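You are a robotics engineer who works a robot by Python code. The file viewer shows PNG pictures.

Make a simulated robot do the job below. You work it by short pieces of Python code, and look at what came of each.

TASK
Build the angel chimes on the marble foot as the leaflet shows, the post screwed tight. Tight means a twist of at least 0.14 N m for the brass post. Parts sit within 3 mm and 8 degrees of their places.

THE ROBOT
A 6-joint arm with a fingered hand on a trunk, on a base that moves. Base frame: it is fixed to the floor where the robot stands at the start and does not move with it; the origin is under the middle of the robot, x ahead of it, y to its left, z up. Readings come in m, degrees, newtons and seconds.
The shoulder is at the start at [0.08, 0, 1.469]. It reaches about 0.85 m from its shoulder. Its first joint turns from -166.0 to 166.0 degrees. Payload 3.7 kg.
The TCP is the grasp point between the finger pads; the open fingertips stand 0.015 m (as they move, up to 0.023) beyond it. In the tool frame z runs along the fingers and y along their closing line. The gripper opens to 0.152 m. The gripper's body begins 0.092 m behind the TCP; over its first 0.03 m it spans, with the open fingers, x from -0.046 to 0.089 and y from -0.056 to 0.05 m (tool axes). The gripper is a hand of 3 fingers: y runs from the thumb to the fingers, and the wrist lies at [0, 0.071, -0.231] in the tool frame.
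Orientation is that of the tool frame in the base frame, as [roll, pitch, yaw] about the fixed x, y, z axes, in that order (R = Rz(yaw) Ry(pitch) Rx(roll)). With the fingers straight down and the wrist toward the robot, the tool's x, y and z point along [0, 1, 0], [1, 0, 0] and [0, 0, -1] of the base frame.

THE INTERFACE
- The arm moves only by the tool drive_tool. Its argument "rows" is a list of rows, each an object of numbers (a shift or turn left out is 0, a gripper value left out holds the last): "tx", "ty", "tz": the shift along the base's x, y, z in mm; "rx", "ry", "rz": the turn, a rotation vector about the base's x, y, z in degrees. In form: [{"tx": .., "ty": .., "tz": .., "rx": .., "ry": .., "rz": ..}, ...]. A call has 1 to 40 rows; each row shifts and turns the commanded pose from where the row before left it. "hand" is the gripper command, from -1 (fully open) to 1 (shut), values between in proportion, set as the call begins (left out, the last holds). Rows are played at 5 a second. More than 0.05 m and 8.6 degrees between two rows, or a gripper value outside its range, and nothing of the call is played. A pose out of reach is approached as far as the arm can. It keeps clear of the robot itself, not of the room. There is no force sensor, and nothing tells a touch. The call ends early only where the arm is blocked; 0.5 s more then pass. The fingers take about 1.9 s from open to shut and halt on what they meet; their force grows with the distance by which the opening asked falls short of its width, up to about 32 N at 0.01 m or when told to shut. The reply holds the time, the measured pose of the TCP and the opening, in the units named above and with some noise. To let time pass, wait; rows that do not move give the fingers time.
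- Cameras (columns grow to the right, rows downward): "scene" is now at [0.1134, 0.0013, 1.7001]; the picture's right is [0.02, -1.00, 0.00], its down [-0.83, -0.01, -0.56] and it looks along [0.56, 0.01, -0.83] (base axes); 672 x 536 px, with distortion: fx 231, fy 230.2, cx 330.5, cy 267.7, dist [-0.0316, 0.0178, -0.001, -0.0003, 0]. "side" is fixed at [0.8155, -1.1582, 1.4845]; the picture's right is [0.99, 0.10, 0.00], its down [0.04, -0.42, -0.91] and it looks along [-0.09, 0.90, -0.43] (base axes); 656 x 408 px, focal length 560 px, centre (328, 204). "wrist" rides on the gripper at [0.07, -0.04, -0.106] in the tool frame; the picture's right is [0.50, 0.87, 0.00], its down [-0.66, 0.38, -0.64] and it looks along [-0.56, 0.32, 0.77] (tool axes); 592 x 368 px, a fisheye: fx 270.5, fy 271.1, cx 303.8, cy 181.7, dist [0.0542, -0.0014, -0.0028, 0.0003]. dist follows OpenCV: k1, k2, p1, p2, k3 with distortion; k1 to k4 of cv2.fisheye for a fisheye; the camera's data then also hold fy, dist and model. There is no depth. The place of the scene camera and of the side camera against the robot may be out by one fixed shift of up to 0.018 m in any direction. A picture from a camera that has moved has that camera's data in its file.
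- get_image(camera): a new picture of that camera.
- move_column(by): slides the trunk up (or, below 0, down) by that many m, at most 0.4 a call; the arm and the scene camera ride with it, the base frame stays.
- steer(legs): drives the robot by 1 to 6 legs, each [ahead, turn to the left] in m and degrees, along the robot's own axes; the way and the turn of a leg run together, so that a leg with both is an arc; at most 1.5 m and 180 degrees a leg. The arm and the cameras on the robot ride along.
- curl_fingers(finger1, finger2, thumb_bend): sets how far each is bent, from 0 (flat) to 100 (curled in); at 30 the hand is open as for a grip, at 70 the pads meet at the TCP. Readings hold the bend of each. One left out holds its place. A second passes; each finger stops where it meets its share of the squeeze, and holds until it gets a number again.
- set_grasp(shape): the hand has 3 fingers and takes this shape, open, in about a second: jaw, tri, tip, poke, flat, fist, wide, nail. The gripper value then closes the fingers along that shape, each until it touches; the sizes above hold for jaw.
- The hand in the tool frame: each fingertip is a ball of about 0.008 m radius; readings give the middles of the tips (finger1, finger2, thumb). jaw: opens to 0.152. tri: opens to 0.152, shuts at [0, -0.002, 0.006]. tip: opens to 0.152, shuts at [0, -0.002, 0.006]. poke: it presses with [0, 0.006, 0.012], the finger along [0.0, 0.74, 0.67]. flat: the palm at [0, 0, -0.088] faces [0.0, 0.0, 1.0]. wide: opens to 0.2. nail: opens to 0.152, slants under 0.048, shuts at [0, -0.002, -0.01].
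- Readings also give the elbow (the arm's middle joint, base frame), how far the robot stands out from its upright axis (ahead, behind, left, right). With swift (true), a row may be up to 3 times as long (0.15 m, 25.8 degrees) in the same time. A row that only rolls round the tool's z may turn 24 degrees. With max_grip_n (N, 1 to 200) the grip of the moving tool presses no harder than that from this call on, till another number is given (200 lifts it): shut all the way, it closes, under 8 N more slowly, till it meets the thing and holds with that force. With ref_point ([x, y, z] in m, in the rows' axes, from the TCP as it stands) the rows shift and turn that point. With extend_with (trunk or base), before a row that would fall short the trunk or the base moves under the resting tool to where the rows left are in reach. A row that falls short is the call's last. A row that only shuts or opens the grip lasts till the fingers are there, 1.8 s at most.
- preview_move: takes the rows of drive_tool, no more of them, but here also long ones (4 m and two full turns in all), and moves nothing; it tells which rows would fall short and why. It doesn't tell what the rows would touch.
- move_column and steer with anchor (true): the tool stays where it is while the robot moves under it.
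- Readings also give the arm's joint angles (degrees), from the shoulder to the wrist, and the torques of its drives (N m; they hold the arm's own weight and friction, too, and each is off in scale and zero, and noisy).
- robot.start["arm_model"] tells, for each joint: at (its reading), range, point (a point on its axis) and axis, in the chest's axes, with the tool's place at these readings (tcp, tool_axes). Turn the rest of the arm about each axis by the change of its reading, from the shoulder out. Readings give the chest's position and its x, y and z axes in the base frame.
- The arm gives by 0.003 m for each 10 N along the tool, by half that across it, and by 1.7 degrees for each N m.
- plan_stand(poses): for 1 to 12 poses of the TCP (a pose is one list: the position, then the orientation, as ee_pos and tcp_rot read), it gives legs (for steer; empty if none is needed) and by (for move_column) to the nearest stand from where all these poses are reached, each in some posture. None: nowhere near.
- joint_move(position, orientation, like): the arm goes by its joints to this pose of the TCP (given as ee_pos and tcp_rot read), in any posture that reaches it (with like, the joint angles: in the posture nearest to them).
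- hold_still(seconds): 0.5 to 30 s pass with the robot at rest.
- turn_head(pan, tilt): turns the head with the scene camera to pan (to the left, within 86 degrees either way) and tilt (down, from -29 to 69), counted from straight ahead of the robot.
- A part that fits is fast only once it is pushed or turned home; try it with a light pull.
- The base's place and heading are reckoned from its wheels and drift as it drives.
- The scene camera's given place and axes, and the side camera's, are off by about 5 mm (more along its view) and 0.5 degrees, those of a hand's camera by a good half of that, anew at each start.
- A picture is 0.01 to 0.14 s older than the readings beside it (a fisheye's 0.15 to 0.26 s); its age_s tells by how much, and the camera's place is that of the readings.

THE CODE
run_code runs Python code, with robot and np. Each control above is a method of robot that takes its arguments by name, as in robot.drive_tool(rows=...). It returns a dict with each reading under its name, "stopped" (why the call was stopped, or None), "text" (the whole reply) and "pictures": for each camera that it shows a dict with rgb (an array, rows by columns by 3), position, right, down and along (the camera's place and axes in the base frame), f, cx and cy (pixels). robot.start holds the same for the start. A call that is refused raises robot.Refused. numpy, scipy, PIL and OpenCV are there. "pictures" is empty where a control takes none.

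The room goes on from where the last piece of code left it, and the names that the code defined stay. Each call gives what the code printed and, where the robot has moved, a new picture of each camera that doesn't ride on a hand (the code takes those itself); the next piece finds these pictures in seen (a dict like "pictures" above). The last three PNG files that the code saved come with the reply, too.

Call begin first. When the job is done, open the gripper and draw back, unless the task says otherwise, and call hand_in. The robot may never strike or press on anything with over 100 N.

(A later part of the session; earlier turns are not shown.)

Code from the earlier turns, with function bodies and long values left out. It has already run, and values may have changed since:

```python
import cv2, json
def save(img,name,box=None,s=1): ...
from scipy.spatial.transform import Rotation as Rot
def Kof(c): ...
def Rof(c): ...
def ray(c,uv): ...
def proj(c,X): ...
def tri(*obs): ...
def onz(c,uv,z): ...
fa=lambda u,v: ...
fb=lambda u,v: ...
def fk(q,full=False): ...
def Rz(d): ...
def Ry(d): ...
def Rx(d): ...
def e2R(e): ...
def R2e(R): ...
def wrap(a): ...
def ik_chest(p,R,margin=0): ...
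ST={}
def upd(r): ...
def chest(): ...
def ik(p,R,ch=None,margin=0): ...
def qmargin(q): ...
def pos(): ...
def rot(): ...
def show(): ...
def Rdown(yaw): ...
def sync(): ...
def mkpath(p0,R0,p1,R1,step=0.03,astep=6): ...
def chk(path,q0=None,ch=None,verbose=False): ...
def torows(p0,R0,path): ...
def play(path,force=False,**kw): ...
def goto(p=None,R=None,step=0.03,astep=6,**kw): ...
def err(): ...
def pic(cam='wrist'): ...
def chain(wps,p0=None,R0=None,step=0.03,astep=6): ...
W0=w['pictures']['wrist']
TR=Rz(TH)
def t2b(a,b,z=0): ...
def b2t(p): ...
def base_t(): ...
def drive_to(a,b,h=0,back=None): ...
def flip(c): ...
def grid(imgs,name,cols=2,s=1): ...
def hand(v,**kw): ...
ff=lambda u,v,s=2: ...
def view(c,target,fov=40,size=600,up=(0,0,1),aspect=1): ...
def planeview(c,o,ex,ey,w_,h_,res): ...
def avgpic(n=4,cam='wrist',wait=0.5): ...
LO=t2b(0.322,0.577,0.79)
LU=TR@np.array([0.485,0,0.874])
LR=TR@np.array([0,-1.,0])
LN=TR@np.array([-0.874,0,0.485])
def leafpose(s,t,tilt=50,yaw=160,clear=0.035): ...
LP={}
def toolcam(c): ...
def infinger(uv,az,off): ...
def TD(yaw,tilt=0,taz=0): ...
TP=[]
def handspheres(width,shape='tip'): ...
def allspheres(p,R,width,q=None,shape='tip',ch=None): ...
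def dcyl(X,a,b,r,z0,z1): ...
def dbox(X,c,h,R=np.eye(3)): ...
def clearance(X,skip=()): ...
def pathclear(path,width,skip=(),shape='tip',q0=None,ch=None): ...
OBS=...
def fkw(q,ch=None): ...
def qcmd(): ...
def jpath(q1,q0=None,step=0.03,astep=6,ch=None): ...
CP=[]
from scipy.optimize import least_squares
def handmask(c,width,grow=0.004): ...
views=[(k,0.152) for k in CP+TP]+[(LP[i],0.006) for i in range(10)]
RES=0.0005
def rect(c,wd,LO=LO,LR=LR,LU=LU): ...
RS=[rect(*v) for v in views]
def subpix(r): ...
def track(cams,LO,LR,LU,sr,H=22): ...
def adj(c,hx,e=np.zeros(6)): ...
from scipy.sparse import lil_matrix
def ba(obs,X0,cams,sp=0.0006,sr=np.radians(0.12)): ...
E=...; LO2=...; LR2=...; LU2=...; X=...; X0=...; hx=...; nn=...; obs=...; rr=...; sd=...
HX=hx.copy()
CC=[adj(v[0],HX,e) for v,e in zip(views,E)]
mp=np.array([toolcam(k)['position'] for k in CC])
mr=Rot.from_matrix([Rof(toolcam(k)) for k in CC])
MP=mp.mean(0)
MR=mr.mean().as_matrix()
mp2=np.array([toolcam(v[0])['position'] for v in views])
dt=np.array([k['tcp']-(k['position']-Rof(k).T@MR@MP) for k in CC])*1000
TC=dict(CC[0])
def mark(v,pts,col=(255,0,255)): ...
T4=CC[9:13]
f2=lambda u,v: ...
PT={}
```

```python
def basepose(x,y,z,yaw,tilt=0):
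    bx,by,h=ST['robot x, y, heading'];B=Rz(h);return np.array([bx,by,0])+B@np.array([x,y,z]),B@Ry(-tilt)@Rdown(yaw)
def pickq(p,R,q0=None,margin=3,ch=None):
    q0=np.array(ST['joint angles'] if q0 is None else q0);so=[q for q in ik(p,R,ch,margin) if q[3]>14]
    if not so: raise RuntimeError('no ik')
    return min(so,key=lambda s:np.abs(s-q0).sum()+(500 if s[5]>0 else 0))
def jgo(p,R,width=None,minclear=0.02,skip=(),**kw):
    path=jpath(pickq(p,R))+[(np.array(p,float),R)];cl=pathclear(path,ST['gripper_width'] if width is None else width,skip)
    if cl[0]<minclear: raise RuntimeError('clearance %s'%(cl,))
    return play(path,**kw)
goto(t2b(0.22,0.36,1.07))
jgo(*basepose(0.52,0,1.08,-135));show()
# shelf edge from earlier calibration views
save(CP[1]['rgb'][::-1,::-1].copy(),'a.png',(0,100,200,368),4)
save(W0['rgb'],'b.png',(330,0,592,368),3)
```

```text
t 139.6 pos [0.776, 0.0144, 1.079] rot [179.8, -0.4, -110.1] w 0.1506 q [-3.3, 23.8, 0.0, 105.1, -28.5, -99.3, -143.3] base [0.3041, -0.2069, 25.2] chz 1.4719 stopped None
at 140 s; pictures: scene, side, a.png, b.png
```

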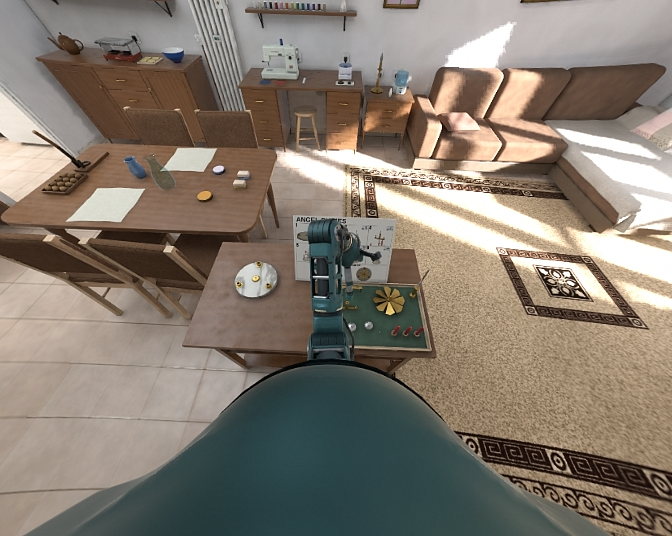

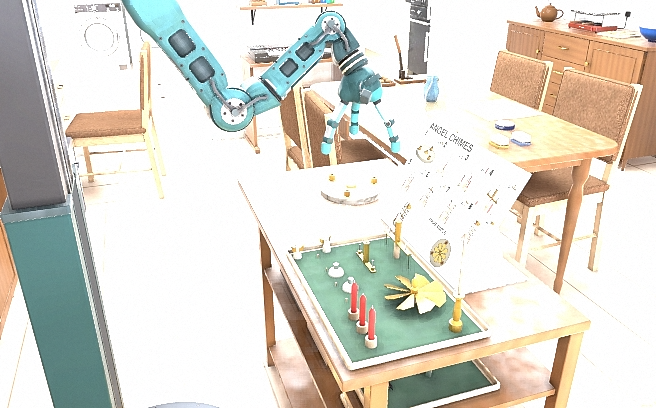

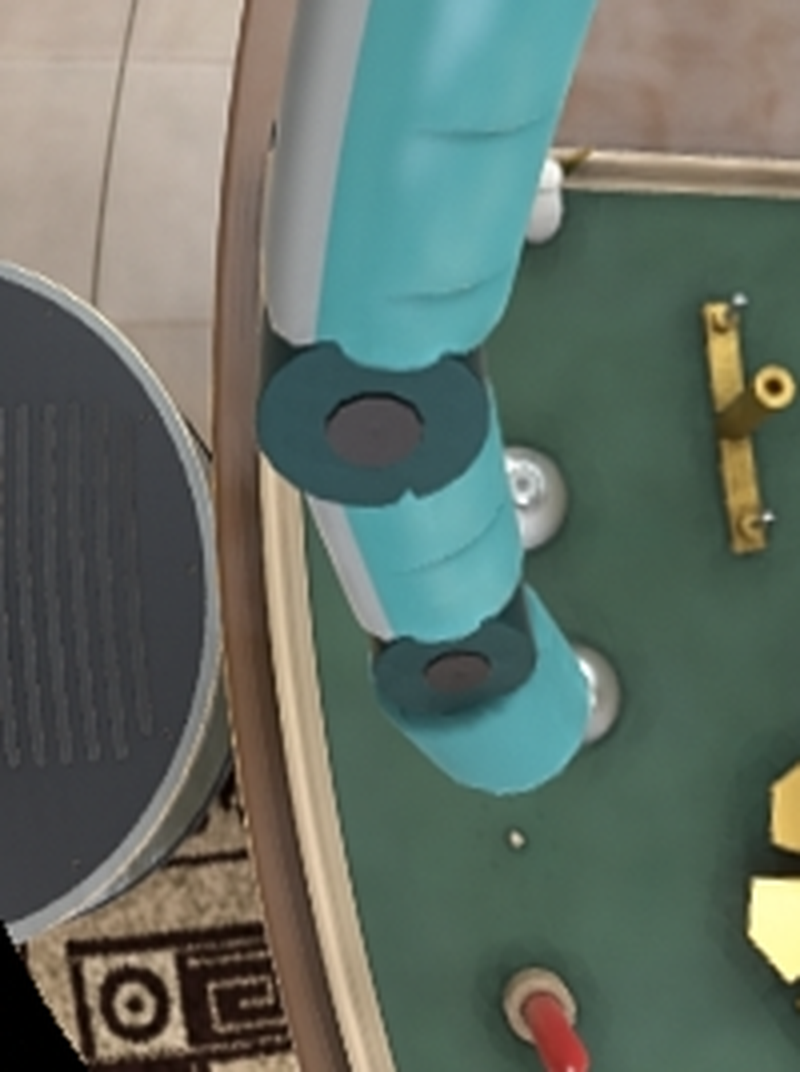

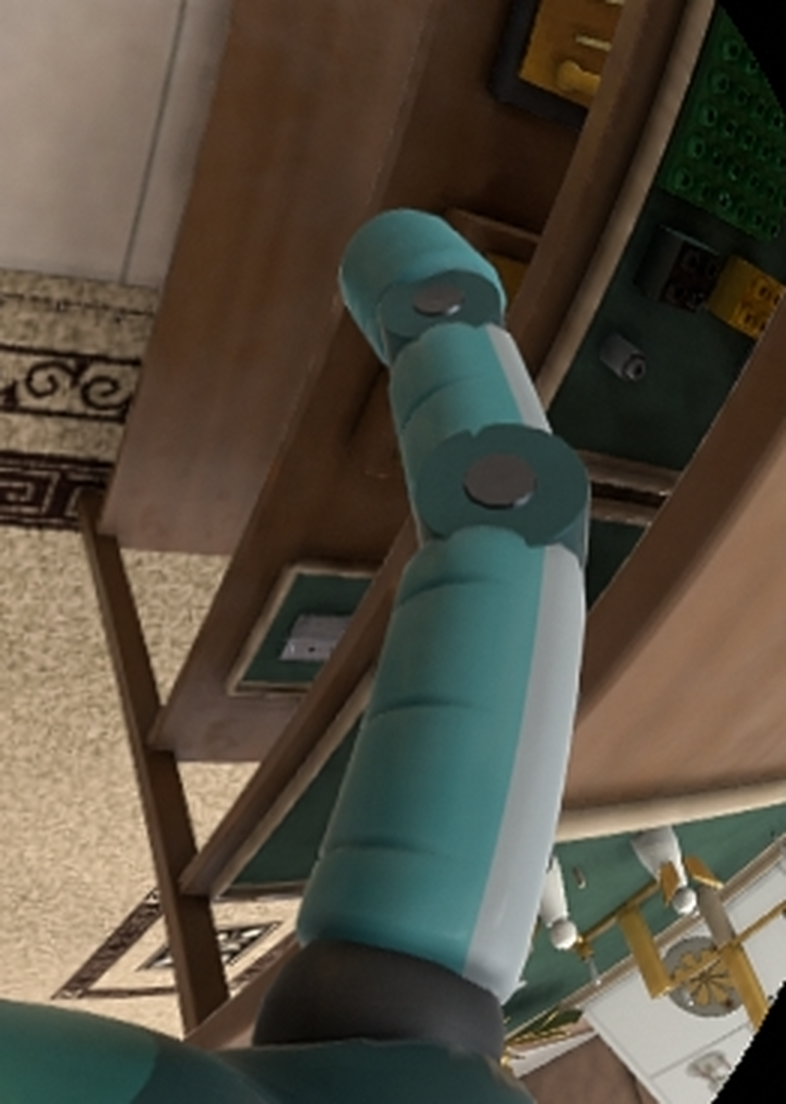

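```python
lib=r'''
DR=np.eye(4)   # true (map) frame from odometry frame
def o2w(p): return DR[:3,:3]@np.array(p)+DR[:3,3]
def w2o(p): return DR[:3,:3].T@(np.array(p)-DR[:3,3])
def movecam(c,T):
    k=dict(c);k['position']=T[:3,:3]@c['position']+T[:3,3]
    for n in('right','down','along'):k[n]=T[:3,:3]@c[n]
    return k
def camW(c): return movecam(adj(c,HX),DR)
def gray(c): return cv2.cvtColor(c['rgb'],cv2.COLOR_RGB2GRAY).astype(np.float32)
def rectm(c,mp,mask):
    g=dict(c);g['rgb']=np.dstack([gray(c),(255-mask).astype(np.float32)])
    I=planeview(g,mp['o'],mp['ex'],mp['ey'],mp['w'],mp['h'],mp['res'])
    return I[...,0],I[...,1]>200
def matchmap(c,mp,mask,sr,thr=0.85):
    I,M=rectm(c,mp,mask);I=cv2.GaussianBlur(I,(0,0),mp['blur']);H=mp['H'];out=[];sr=int(sr/mp['res'])
    if mp.get('hp'): I=I-cv2.GaussianBlur(I,(0,0),mp['hp'])
    n=np.cross(mp['ey'],mp['ex'])
    for u,v in mp['feats']:
        Xf=mp['o']+(mp['ex']*u+mp['ey']*v)*mp['res'];d=c['position']-Xf
        if d@n/np.linalg.norm(d)<0.3: continue
        T=mp['img'][v-H:v+H+1,u-H:u+H+1];x0,y0=max(0,u-H-sr),max(0,v-H-sr)
        s=subpix(cv2.matchTemplate(I[y0:v+H+sr+1,x0:u+H+sr+1],T,cv2.TM_CCOEFF_NORMED))
        if s is None or s[2]<thr: continue
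        uu,vv=x0+s[0]+H,y0+s[1]+H
        if M[int(vv)-H:int(vv)+H,int(uu)-H:int(uu)+H].mean()<0.99: continue
        out.append(np.r_[Xf,proj(c,mp['o']+(mp['ex']*uu+mp['ey']*vv)*mp['res']),mp.get('sig',0.15)])
    return out
def loc(c,width=None,wide=False,maps=None,verbose=True):
    c0=camW(c);mask=handmask(c,c.get('width',0.152) if width is None else width);k=c0
    sp,sa=(0.02,0.03) if wide else (0.0008,0.0012);x=np.zeros(6)
    for sr,fs in ([(0.03,5),(0.005,3),(0.003,1.5)] if wide else [(0.005,4),(0.003,1.5)]):
        O=np.array(sum([matchmap(k,MAPS[m],mask,sr) for m in (maps or MAPS)],[]))
        if len(O)<3:
            print('loc: only',len(O),'features');k=dict(k);k['n']=len(O);break
        f=lambda x:np.r_[((proj(adj(c0,np.zeros(6),x*1e-3),O[:,:3])-O[:,3:5])/O[:,5:6]).ravel()]
        if sr>0.01: x=least_squares(lambda x:np.r_[f(x),x*1e-3/np.array([sp]*3+[sa]*3)],x,loss='soft_l1',f_scale=2).x
        w_=np.ones(2*len(O))
        for it in range(5):
            r=f(x).reshape(-1,2);e=np.linalg.norm(r,axis=1);w_=np.repeat(1/np.sqrt(1+(e/max(fs,1.5*np.median(e)))**4),2)
            s=least_squares(lambda x:np.r_[f(x)*w_,x*1e-3/np.array([sp]*3+[sa]*3)],x);x=s.x
        k=adj(c0,np.zeros(6),x*1e-3);k['n']=len(O);k['rms']=np.median(np.linalg.norm(f(x).reshape(-1,2),axis=1)*O[:,5]);k['sd']=np.sqrt(np.diag(np.linalg.inv(s.jac.T@s.jac)))
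    k['Rt']=Rof(k).T@MR;k['pt']=k['position']-k['Rt']@MP;k['raw']=c
    if verbose and 'rms' in k: print('loc n',k['n'],'med %.2f'%k['rms'],'corr',x.round(1),'sd',k['sd'].round(1))
    return k
def setdrift(ks):
    global DR
    A=np.array([adj(k['raw'],HX)['position'] for k in ks]);B=np.array([k['position'] for k in ks])
    Rm=Rot.from_matrix([Rof(k).T@Rof(adj(k['raw'],HX)) for k in ks]).mean().as_matrix()
    DR=np.eye(4);DR[:3,:3]=Rm;DR[:3,3]=(B-A@Rm.T).mean(0)
    print('drift at tool mm',(o2w(pos())-pos())*1000,'rot deg',Rot.from_matrix(Rm).as_rotvec(degrees=True))
def snap(n=3,wait=0.6):
    c=avgpic(n,wait=wait);c['width']=ST['gripper_width'];c['tips']=np.array(ST['fingertips']);return c
'''
open('lib6.py','w').write(lib);exec(lib)
mp=dict(o=LO2+LU2*0.31-LR2*0.01,ex=LR2,ey=-LU2,w=0.44,h=0.32,res=0.0005,blur=1.5,H=22)
st=[]
for k,v in zip(CC,views):
    I,M=rectm(k,mp,handmask(v[0],v[1]));M&=np.isfinite(I)
    st.append(np.where(M,I/np.percentile(I[M],70)*150,np.nan))
import warnings
with warnings.catch_warnings():
    warnings.simplefilter('ignore');img=np.nan_to_num(np.nanmedian(st,0),nan=150).astype(np.float32)
mp['img']=cv2.GaussianBlur(img,(0,0),1.3)
m=np.zeros(img.shape,np.uint8);m[55:570,65:800]=1;m[500:,400:490]=0
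mp['feats']=cv2.goodFeaturesToTrack(mp['img'],130,0.03,30,mask=m,blockSize=21)[:,0].astype(int);print(len(mp['feats']))
MAPS={'leaf':mp}
im=np.dstack([img.clip(0,255).astype(np.uint8)]*3)
for u,v in mp['feats']:cv2.circle(im,(int(u),int(v)),3,(255,0,0),1)
save(im,'a.png')
k=loc(TP[0]);print((k['position']-CC[9]['position'])*1000)
def station(b,a=-0.28):
    a0,b0,h0=base_t();legs=[]
    dr=b2t(o2w(t2b(a0,b0)))[:2]-[a0,b0];dh=Rot.from_matrix(DR[:3,:3]).as_rotvec(degrees=True)[2]
    a0+=dr[0];b0+=dr[1];h0+=dh
    if a0>-0.305: legs.append([float(-0.31-a0),0]);a0=-0.31
    legs+=[[0,float(-90-h0)],[float(b0-b),0],[0,90.]]
    if abs(a-a0)>0.005: legs.append([float(a-a0),0])
    print('legs',np.round(legs,3).tolist());r=upd(robot.steer(legs=legs));sync();print('base',np.round(base_t(),3),r['stopped']);return r
r=station(0.66);show()
c=snap();k=loc(c,wide=True);save(flip(c),'b.png',None,2)
```

```text
92
loc n 33 med 0.06 corr [-0.7  0.5  0.7  0.1  0.2  0.8] sd [0.3 0.2 0.3 0.6 1.  0.7]
[-0.1684  0.2551  0.1841]
legs [[0.0, -90.45], [-0.28, 0.0], [0.0, 90.0], [0.052, 0.0]]
base [-0.284  0.66  -2.65 ] None
t 150.2 pos [0.7229, 0.2645, 1.076] rot [179.6, -0.6, -113.1] w 0.1506 q [-7.0, 24.3, 0.0, 104.3, -31.3, -100.2, -141.4] base [0.23, 0.0678, 22.1] chz 1.47 stopped None
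loc n 12 med 0.05 corr [-1.  -2.6  0.9  0.8 -7.2 -4.7] sd [1.3 2.6 0.7 5.  4.2 6.8]
at 151 s; pictures: scene, side, a.png, b.png
```

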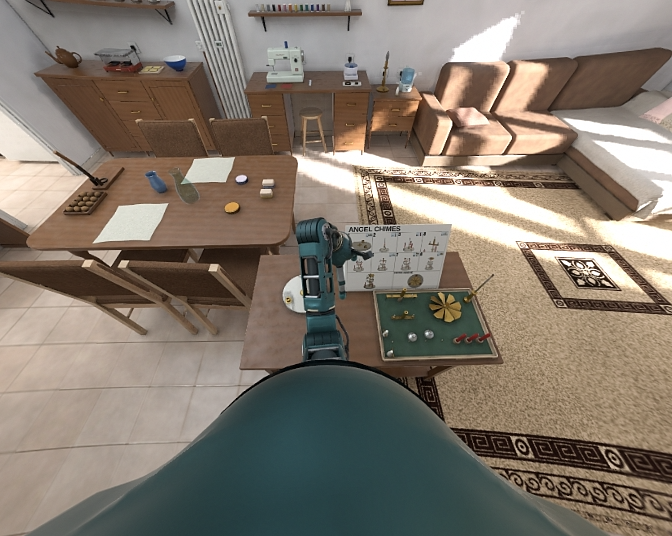

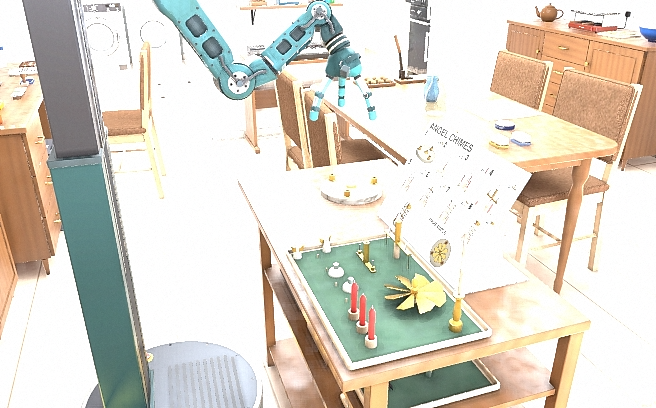

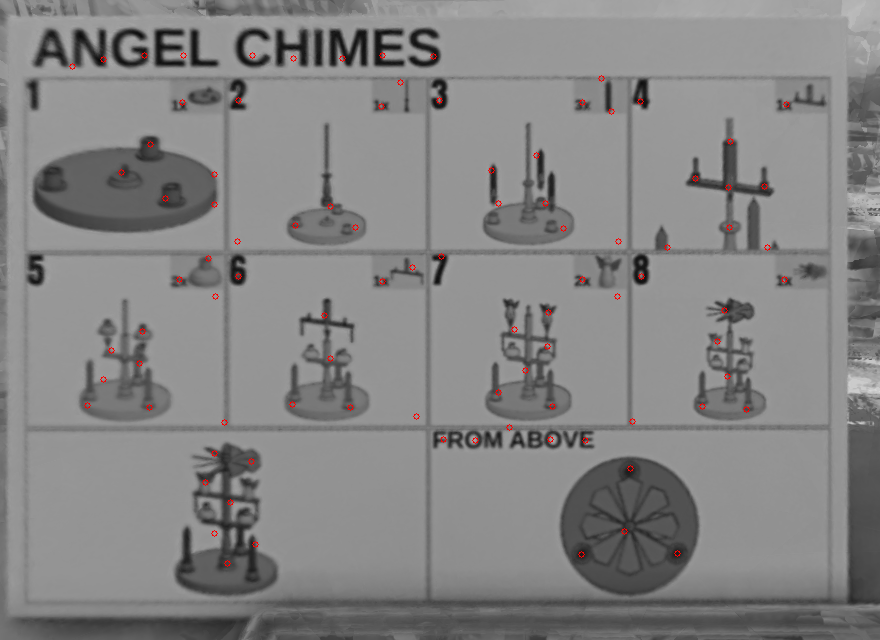

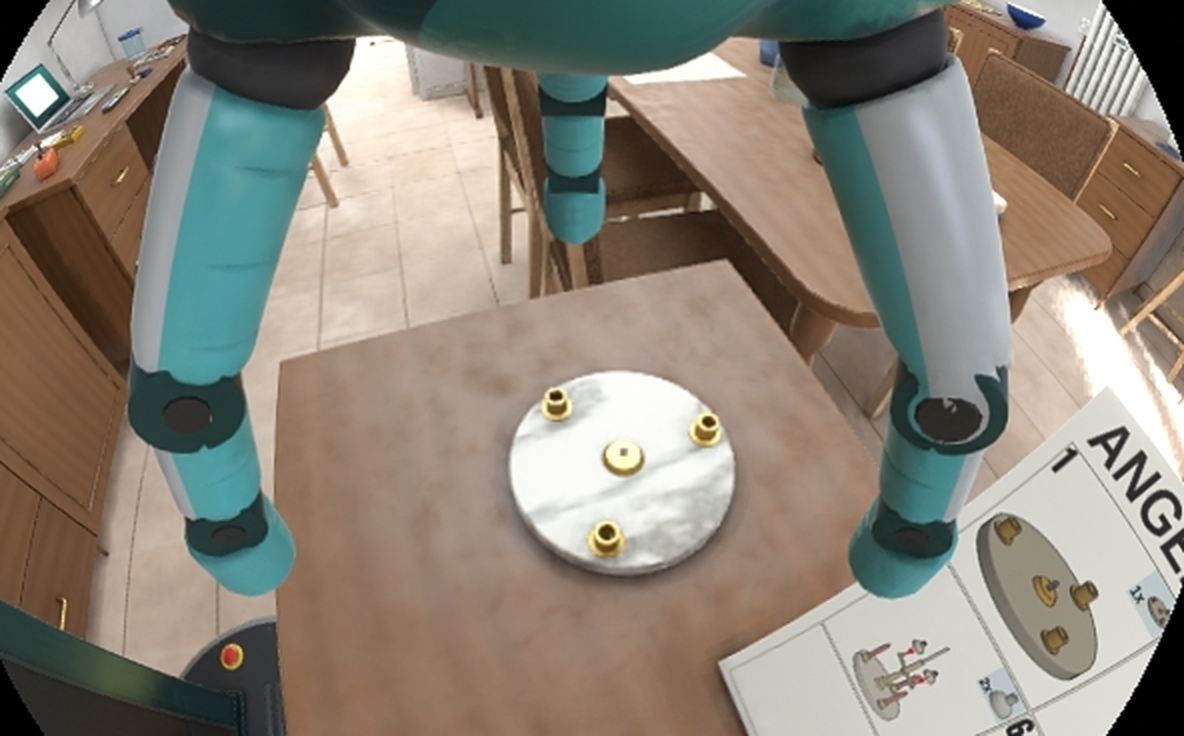

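```python
src=open('lib6.py').read().replace("sp,sa=(0.02,0.03) if wide else (0.0008,0.0012);","SG=np.array([.02,.02,.001,.0015,.0015,.03] if wide else [.0008]*3+[.0012]*3);").replace("np.array([sp]*3+[sa]*3)","SG")
open('lib6.py','w').write(src);exec(src)
FT=np.array([0.322,0.757])
OBS['foot']=('c',0.322,0.757,0.095,0.78,0.83)
OBS['leaf']=('b',np.array([0.408+0.005,0.368,0.918]),np.array([0.006,0.214,0.153]),Ry(30))
OBS['post']=('c',0.2656,0.0614,0.014,0.78,1.005);OBS['arm2']=('c',0.28,0.349,0.062,0.78,0.886);OBS['arm1']=('c',0.2,0.349,0.048,0.78,0.842);OBS['fan']=('c',0.237,0.17,0.065,0.78,0.845)
OBS['table']=('b',np.array([0.275,0.49,0.39]),np.array([0.268,0.495,0.392]));OBS['cand']=('b',np.array([0.093,0.112,0.83]),np.array([0.012,0.06,0.048]))
FP=[c]
poses=[(0.27,0.72,0.98,-125,0,0),(0.31,0.757,0.88,-125,0,0),(0.31,0.757,0.88,-165,5,0),(0.31,0.757,0.89,160,20,0),(0.30,0.74,0.93,120,35,-20),(0.30,0.72,0.96,95,40,-30)]
for a,b,z,yaw,tl,az in poses:
    try:
        jgo(t2b(a,b,z),TD(yaw,tl,az));FP.append(snap());print(ST['joint angles'])
    except RuntimeError as e: print(a,b,z,yaw,e)
grid([flip(k) for k in FP[1:]],'a.png',2,1.2)
```

```text
[-17.1, 22.7, 0.0, 84.8, -29.9, -80.4, -132.2]
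[-20.4, 35.0, 0.0, 41.4, -38.3, -56.1, -110.7]
0.31 0.757 0.88 -165 no ik
[-23.4, 38.8, 0.0, 35.1, -36.0, -86.6, -35.7]
[-24.3, 29.6, 0.0, 59.0, -26.6, -103.5, -1.5]
[-22.3, 28.1, 0.0, 67.9, -18.9, -108.8, 18.6]
at 165 s; pictures: scene, side, a.png
```

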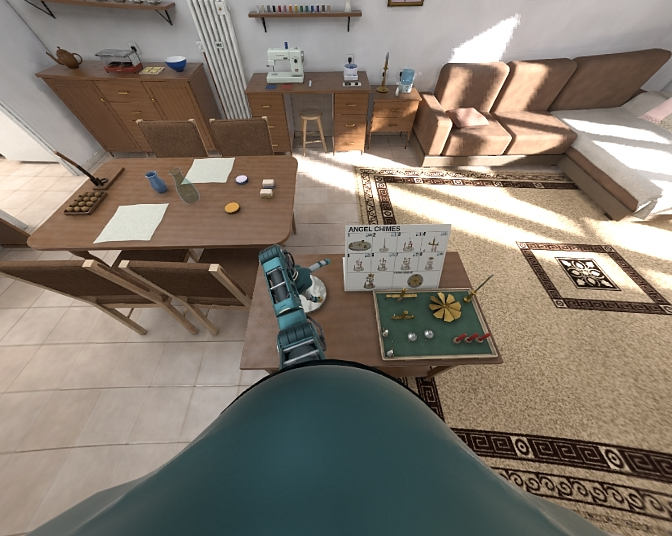

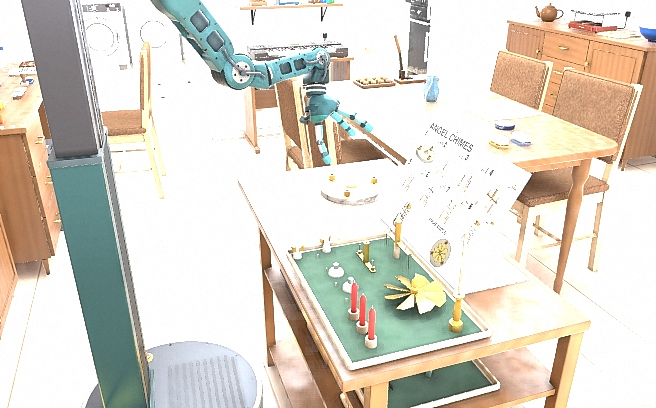

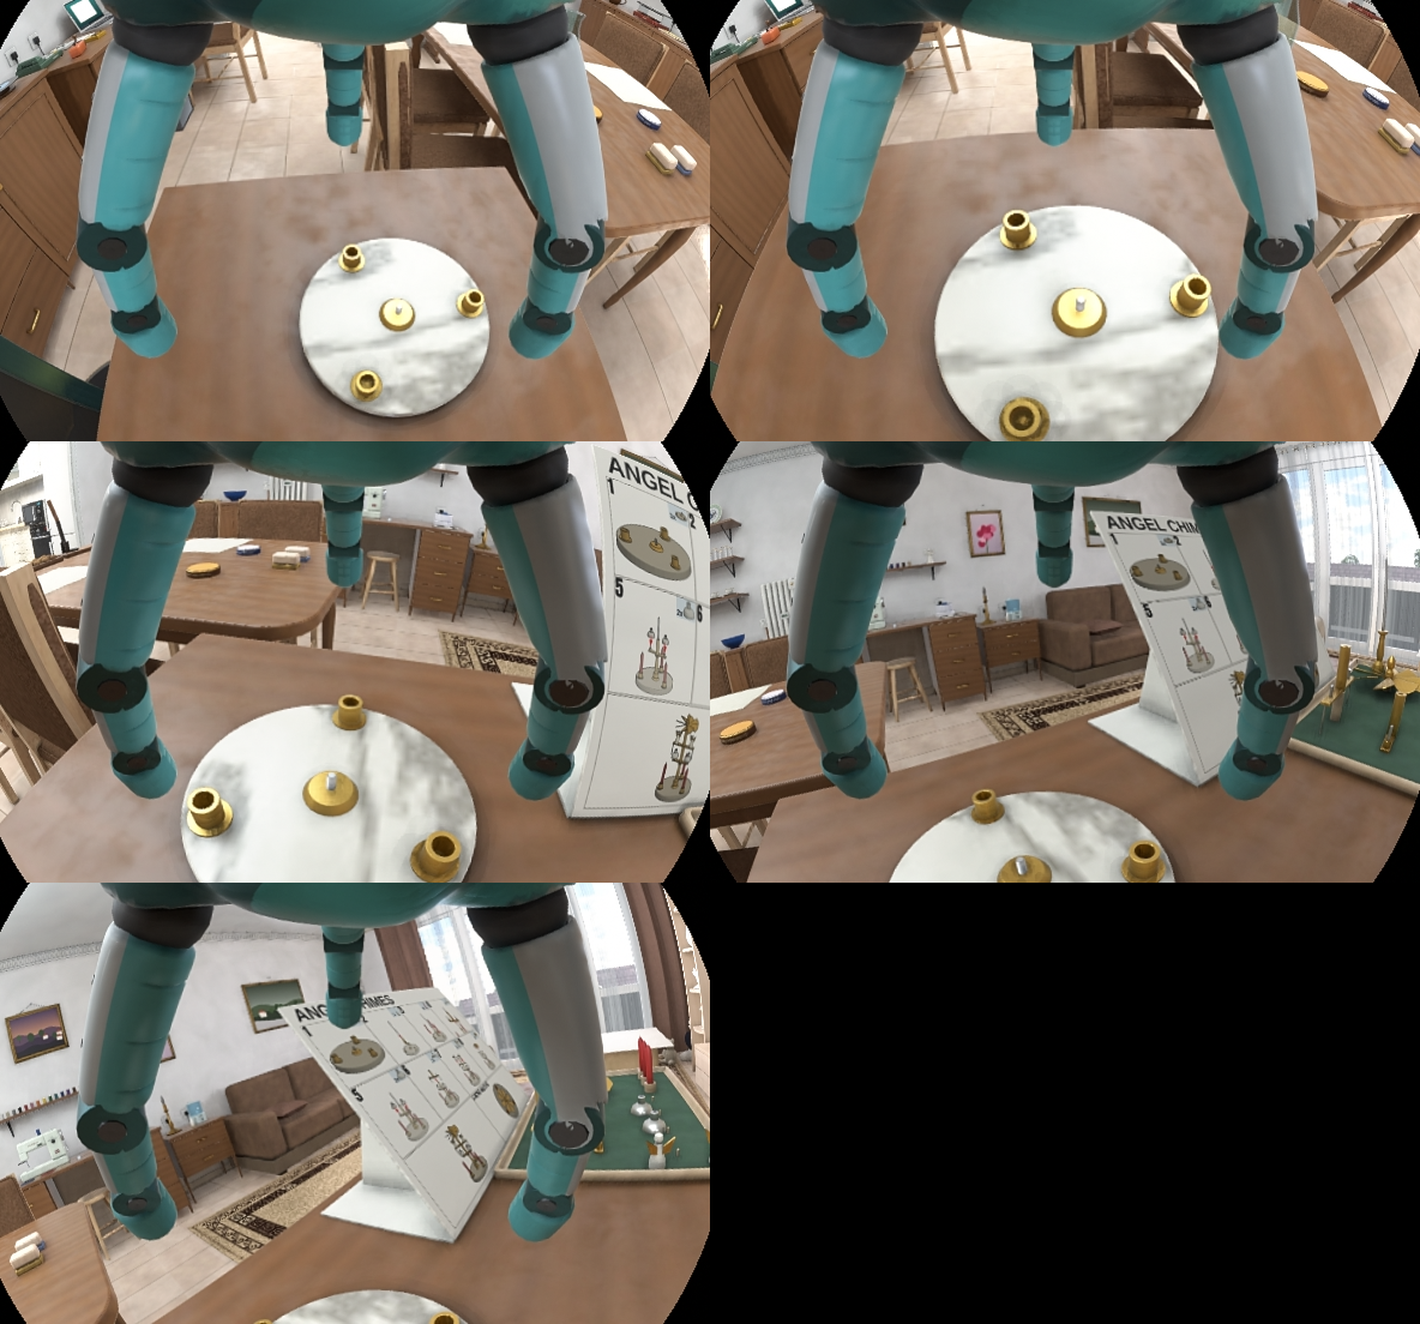

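```python
ks=[loc(k,wide=True) for k in FP]
good=[k for k in ks if k['n']>=8];setdrift(good)
FK=[loc(k) for k in FP]
ft=lambda i,u,v:ff(u-710.4*(i%2),v-441.6*(i//2),1.2)
for n,o in dict(stud=[(0,399,308),(1,1081,299),(2,331,775),(3,1020,859)],cL=[(0,351,253),(1,1016,220),(2,203,796)],cB=[(0,475,296),(1,1196,285),(2,350,699),(3,984,793)],cR=[(0,367,382),(1,1022,418),(2,443,841),(3,1145,849)]).items():
    Xp,e=tri(*[(FK[i+1],ft(i,u,v)) for i,u,v in o]);PT[n]=Xp;print(n,b2t(Xp),(e*1000).round(1))
grid([view(FK[i],PT[n],fov=14,size=400)['rgb'] for n in('stud','cL') for i in (1,2,3)],'a.png',3)
```

```text
loc n 12 med 0.06 corr [ 1.  -2.5  1.6 -0.1 -1.2 -3.5] sd [0.5 0.8 0.3 1.4 1.4 2.6]
loc: only 0 features
loc: only 0 features
loc n 19 med 0.04 corr [ 3.2 -0.6 -1.  -1.4  0.8 -8.3] sd [0.3 0.6 0.4 0.8 1.  2.1]
loc n 15 med 0.06 corr [ 3.5 -2.   0.3 -0.4 -0.3 -3.9] sd [0.5 0.9 0.5 1.3 1.2 2.4]
loc n 57 med 0.06 corr [ 3.8 -1.5 -1.3  0.1 -1.3 -4.3] sd [0.2 0.2 0.2 0.4 0.6 0.4]
drift at tool mm [ 3.0787 -2.1326 -0.0612] rot deg [-0.0244 -0.0286 -0.2876]
loc n 12 med 0.07 corr [-0.9 -0.   1.5 -0.3 -0.3  0.2] sd [0.4 0.3 0.3 0.8 1.  1. ]
loc: only 0 features
loc: only 0 features
loc n 19 med 0.06 corr [-0.1  0.2 -0.9 -0.5  1.2 -0.7] sd [0.2 0.3 0.3 0.6 0.9 1. ]
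loc n 15 med 0.05 corr [ 0.4 -0.2  0.3 -0.4 -0.1  0.2] sd [0.4 0.4 0.4 0.9 1.  0.9]
loc n 57 med 0.07 corr [ 0.5  0.  -1.2  0.5 -0.7  0.7] sd [0.2 0.2 0.2 0.4 0.5 0.4]
stud [0.3226 0.7617 0.8177] [1.5 0.8 0.4 1.2]
cL [0.2847 0.825  0.8211] [1.3 0.5 1.7]
cB [0.3968 0.7613 0.8215] [1.  1.5 0.8 0.8]
cR [0.2851 0.6964 0.8201] [1.1 1.2 1.5 0.8]
at 165 s; pictures: a.png
```

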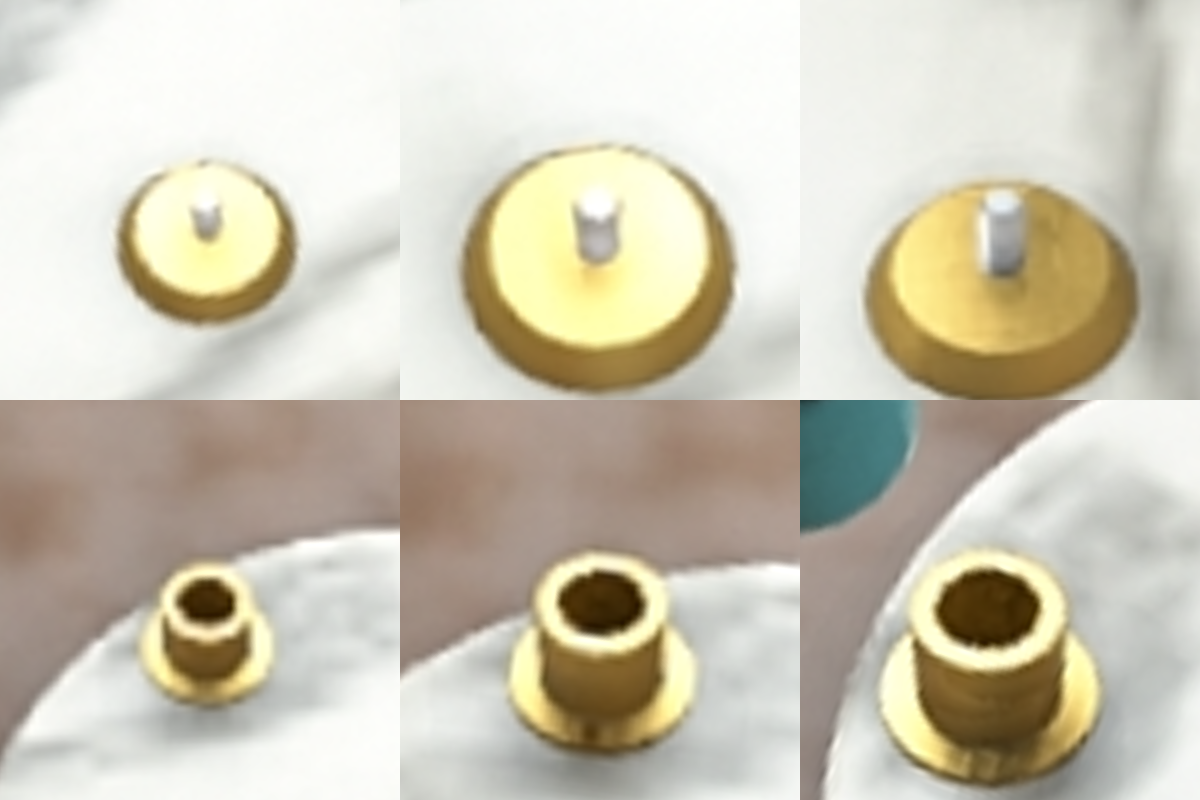

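```python
EA=TR[:,0];EB=TR[:,1];EZ=np.array([0,0,1.])
def hplane(a,b,z,half,res): return dict(o=t2b(a+half,b+half,z),ex=-EB,ey=-EA,w=2*half,h=2*half,res=res)
mm=hplane(0.3225,0.761,0.803,0.11,0.0005);tm=hplane(0.28,0.72,0.782,0.28,0.001)
VV=FK[:5]+[CC[2]]
grid([planeview(k,mm['o'],mm['ex'],mm['ey'],mm['w'],mm['h'],mm['res']) for k in VV],'a.png',3)
ims=[]
for k in VV:
    I,M=rectm(k,tm,handmask(k['raw'] if 'raw' in k else CP[2],0.152));I=cv2.GaussianBlur(I,(0,0),2);I=I-cv2.GaussianBlur(I,(0,0),15)
    ims.append(np.dstack([((128+I*12)*M).clip(0,255).astype(np.uint8)]*3))
grid(ims,'b.png',3,0.8)
```

```text
at 165 s; pictures: a.png, b.png
```

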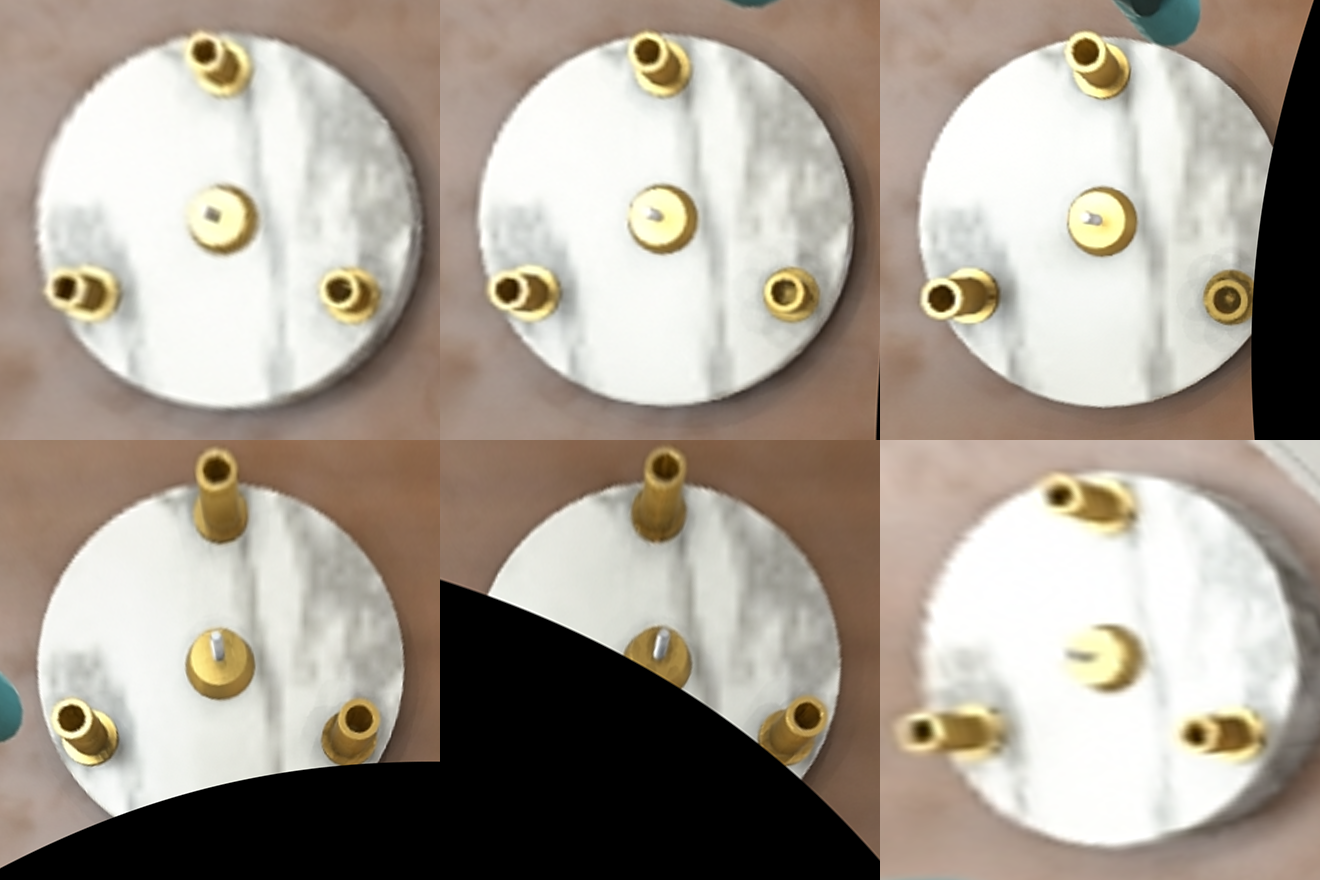

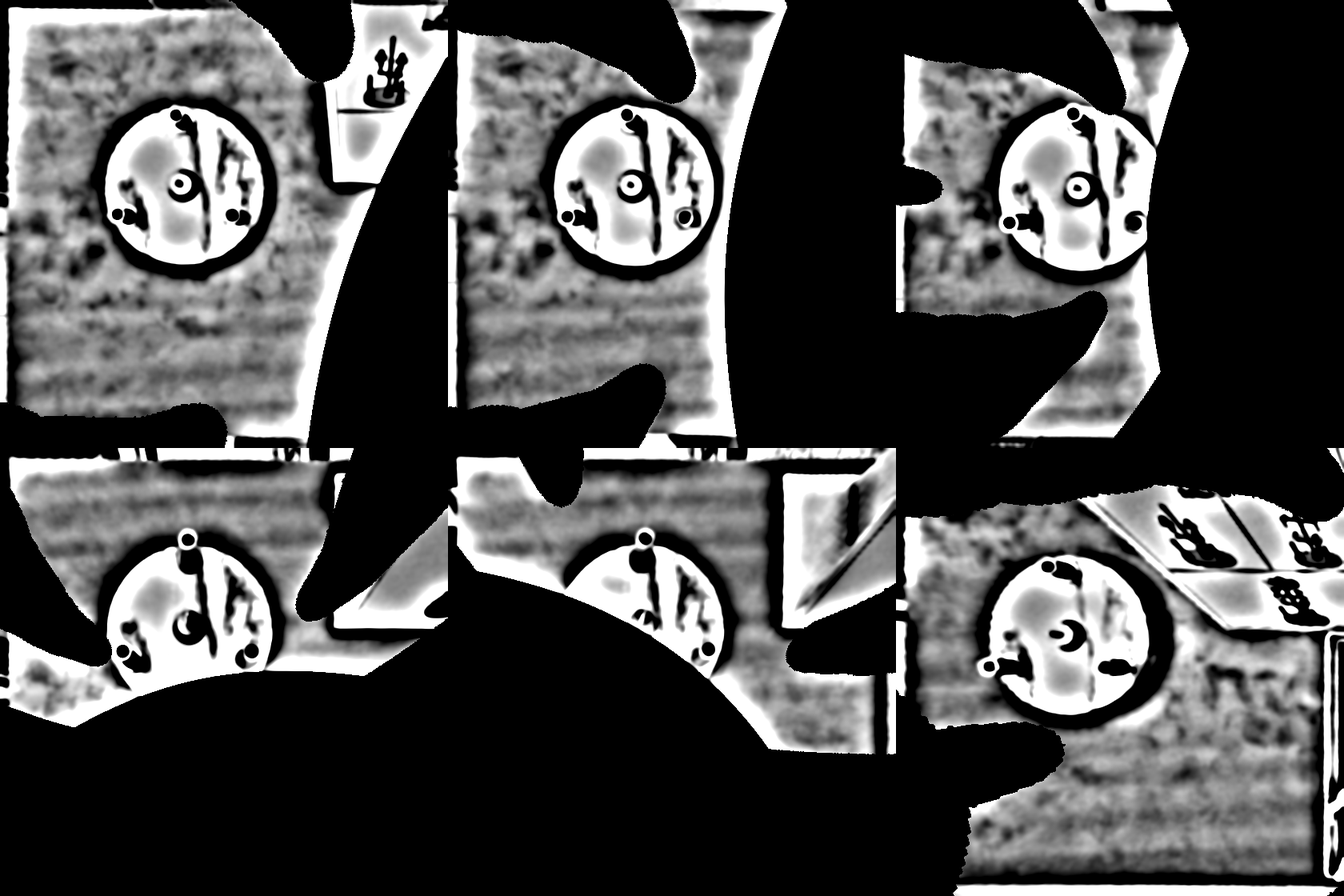

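```python
lib=r'''
from scipy.ndimage import map_coordinates,gaussian_filter1d
def rays(c,UV):
    UV=np.atleast_2d(UV);xd=(UV[:,0]-c['cx'])/c['f'];yd=(UV[:,1]-c['cy'])/c['fy'];td=np.hypot(xd,yd);t=td.copy();k=c['dist']
    for i in range(6): t-=(t*(1+k[0]*t**2+k[1]*t**4+k[2]*t**6+k[3]*t**8)-td)/(1+3*k[0]*t**2+5*k[1]*t**4+7*k[2]*t**6+9*k[3]*t**8)
    s=np.sin(t)/np.maximum(td,1e-9);return np.stack([xd*s,yd*s,np.cos(t)],1)@Rof(c)
def circ(C,R,th): return np.array(C)+R*(np.cos(th)[:,None]*EA+np.sin(th)[:,None]*EB)
def circedges(c,C,R,sr,mask=None,sign=-1,n=72,mincon=8,chan=None):
    G=gray(c) if chan is None else chan;out=[];rr=np.arange(-sr,sr+1e-9,0.0001)
    for th in np.arange(n)*2*np.pi/n:
        e=np.cos(th)*EA+np.sin(th)*EB;t=np.cross(EZ,e);pr=0;ok=True
        for o in (-1,0,1):
            uv=proj(c,C+(R+rr)[:,None]*e+t*o*min(0.001,R*0.05))
            if uv[:,0].min()<2 or uv[:,0].max()>589 or uv[:,1].min()<2 or uv[:,1].max()>365: ok=False;break
            if mask is not None and mask[uv[:,1].astype(int),uv[:,0].astype(int)].any(): ok=False;break
            pr=pr+map_coordinates(G,[uv[:,1],uv[:,0]],order=1)/3
        if not ok: continue
        ppx=np.linalg.norm(uv[-1]-uv[0])/len(rr);g=gaussian_filter1d(pr,0.6/ppx,order=1)*sign/ppx;i=np.argmax(g)
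        if i<2 or i>len(rr)-3 or g[i]<mincon: continue
        out.append(proj(c,C+(R+rr[i])*e))
    return np.array(out).reshape(-1,2)
def circres(c,UV,C,R):
    if len(UV)==0: return np.zeros(0)
    d=rays(c,UV);X=c['position']+d*((C[2]-c['position'][2])/d[:,2])[:,None];v=X-C;th=np.arctan2(v@EB,v@EA)
    p=np.atleast_2d(proj(c,circ(C,R,th)));t=np.atleast_2d(proj(c,circ(C,R,th+0.01)))-p;t/=np.linalg.norm(t,axis=1)[:,None]
    return (UV-p)[:,0]*t[:,1]-(UV-p)[:,1]*t[:,0]
'''
open('lib7.py','w').write(lib);exec(lib)
VR=FP[:5];VK=FK[:5];MK=[handmask(k,0.152) for k in VR]
C=t2b(0.3225,0.761,0.803);Rr=0.092;cups=[PT[n].copy() for n in('cB','cL','cR')];rc=0.005
LO_=[np.array(matchmap(k,MAPS['leaf'],m,0.003)).reshape(-1,6) for k,m in zip(VK,MK)]
x=np.r_[np.zeros(30),C*1000,Rr*1000,np.ravel(cups)*1000,rc*1000];SG=np.array([.8]*3+[1.2]*3)
for it,sr in enumerate((0.005,0.003,0.002)):
    RE=[circedges(k,C,Rr,sr,m,mincon=15) for k,m in zip(VK,MK)]
    CE=[[circedges(k,cp,rc,0.002,m,sign=1,n=24,mincon=25) for cp in cups] for k,m in zip(VK,MK)]
    def f(x):
        o=[]
        for i in range(5):
            k=adj(camW(VR[i]),np.zeros(6),x[6*i:6*i+6]*1e-3);o.append(x[6*i:6*i+6]/SG)
            if len(LO_[i]):o.append(((proj(k,LO_[i][:,:3])-LO_[i][:,3:5])/0.15).ravel())
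            o.append(circres(k,RE[i],x[30:33]*1e-3,x[33]*1e-3)/0.3)
            for j in range(3):o.append(circres(k,CE[i][j],x[34+3*j:37+3*j]*1e-3,x[43]*1e-3)/0.5)
        return np.concatenate(o)
    x=least_squares(f,x,loss='cauchy',f_scale=2).x
    C=x[30:33]*1e-3;Rr=x[33]*1e-3;cups=list(x[34:43].reshape(3,3)*1e-3);rc=x[43]*1e-3
    VK=[adj(camW(VR[i]),np.zeros(6),x[6*i:6*i+6]*1e-3) for i in range(5)]
    print(b2t(C),Rr,rc,[len(e) for e in RE],[np.median(np.abs(circres(k,e,C,Rr))).round(2) for k,e in zip(VK,RE)])
print(x[:30].reshape(5,6).round(1))
for cp in cups: v=b2t(cp)-b2t(C);print(b2t(cp),np.hypot(v[0],v[1]),np.degrees(np.arctan2(v[1],v[0])),v[2])
print(b2t(np.mean(cups,0)))
def overlay(v,circles,pts=(),col=(255,0,255)):
    im=v['rgb'].copy()
    for C_,R_ in circles:
        uv=proj(v,circ(C_,R_,np.linspace(0,2*np.pi,25)))
        for q in uv: cv2.circle(im,(int(q[0]*8),int(q[1]*8)),8,col,-1,cv2.LINE_AA,3)
    for p in pts:
        q=proj(v,p);cv2.drawMarker(im,(int(round(q[0])),int(round(q[1]))),col,cv2.MARKER_CROSS,9,1)
    return im
grid([overlay(view(VK[i],C+[0,0,0.008],fov=14,size=450),[(C,0.0175),(C+[0,0,0.006],0.0135),(C+[0,0,0.006],0.0028),(C+[0,0,0.015],0.0025)]) for i in (1,2,3)]+[overlay(view(VK[i],cups[1],fov=14,size=450),[(cups[1],rc),(cups[1],0.008)]) for i in (1,2,3)],'a.png',3)
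```

```text
[0.3234 0.7617 0.7981] 0.09440886904170884 0.0058974433838214655 [70, 72, 52, 47, 38] [np.float64(0.16), np.float64(0.2), np.float64(0.12), np.float64(0.12), np.float64(0.08)]
[0.3236 0.7617 0.7978] 0.09457829333314795 0.006168035055746993 [71, 72, 52, 46, 39] [np.float64(0.12), np.float64(0.23), np.float64(0.12), np.float64(0.11), np.float64(0.1)]
[0.3236 0.7617 0.7977] 0.09461253053174401 0.0061908846092571974 [67, 71, 50, 47, 38] [np.float64(0.05), np.float64(0.18), np.float64(0.12), np.float64(0.09), np.float64(0.06)]
[[-0.9 -0.1  1.6 -0.6 -0.4  0.9]
 [-0.1  0.5  0.2 -0.2  0.9  0.2]
 [ 1.   1.1 -0.7 -0.9  0.3 -0.8]
 [ 0.2  0.8 -0.7 -0.5  1.8 -2.8]
 [ 0.2 -0.6  0.6 -0.2  0.5  1.6]]
[0.3998 0.7615 0.8168] 0.07614850783088611 -0.1463969925401167 0.01908062544057454
[0.286  0.8281 0.8169] 0.07622628349958692 119.52699787594304 0.019211860310602846
[0.2852 0.6964 0.8172] 0.07577096991861501 -120.45895061060325 0.019510240491101505
[0.3237 0.762  0.817 ]
at 165 s; pictures: a.png
```

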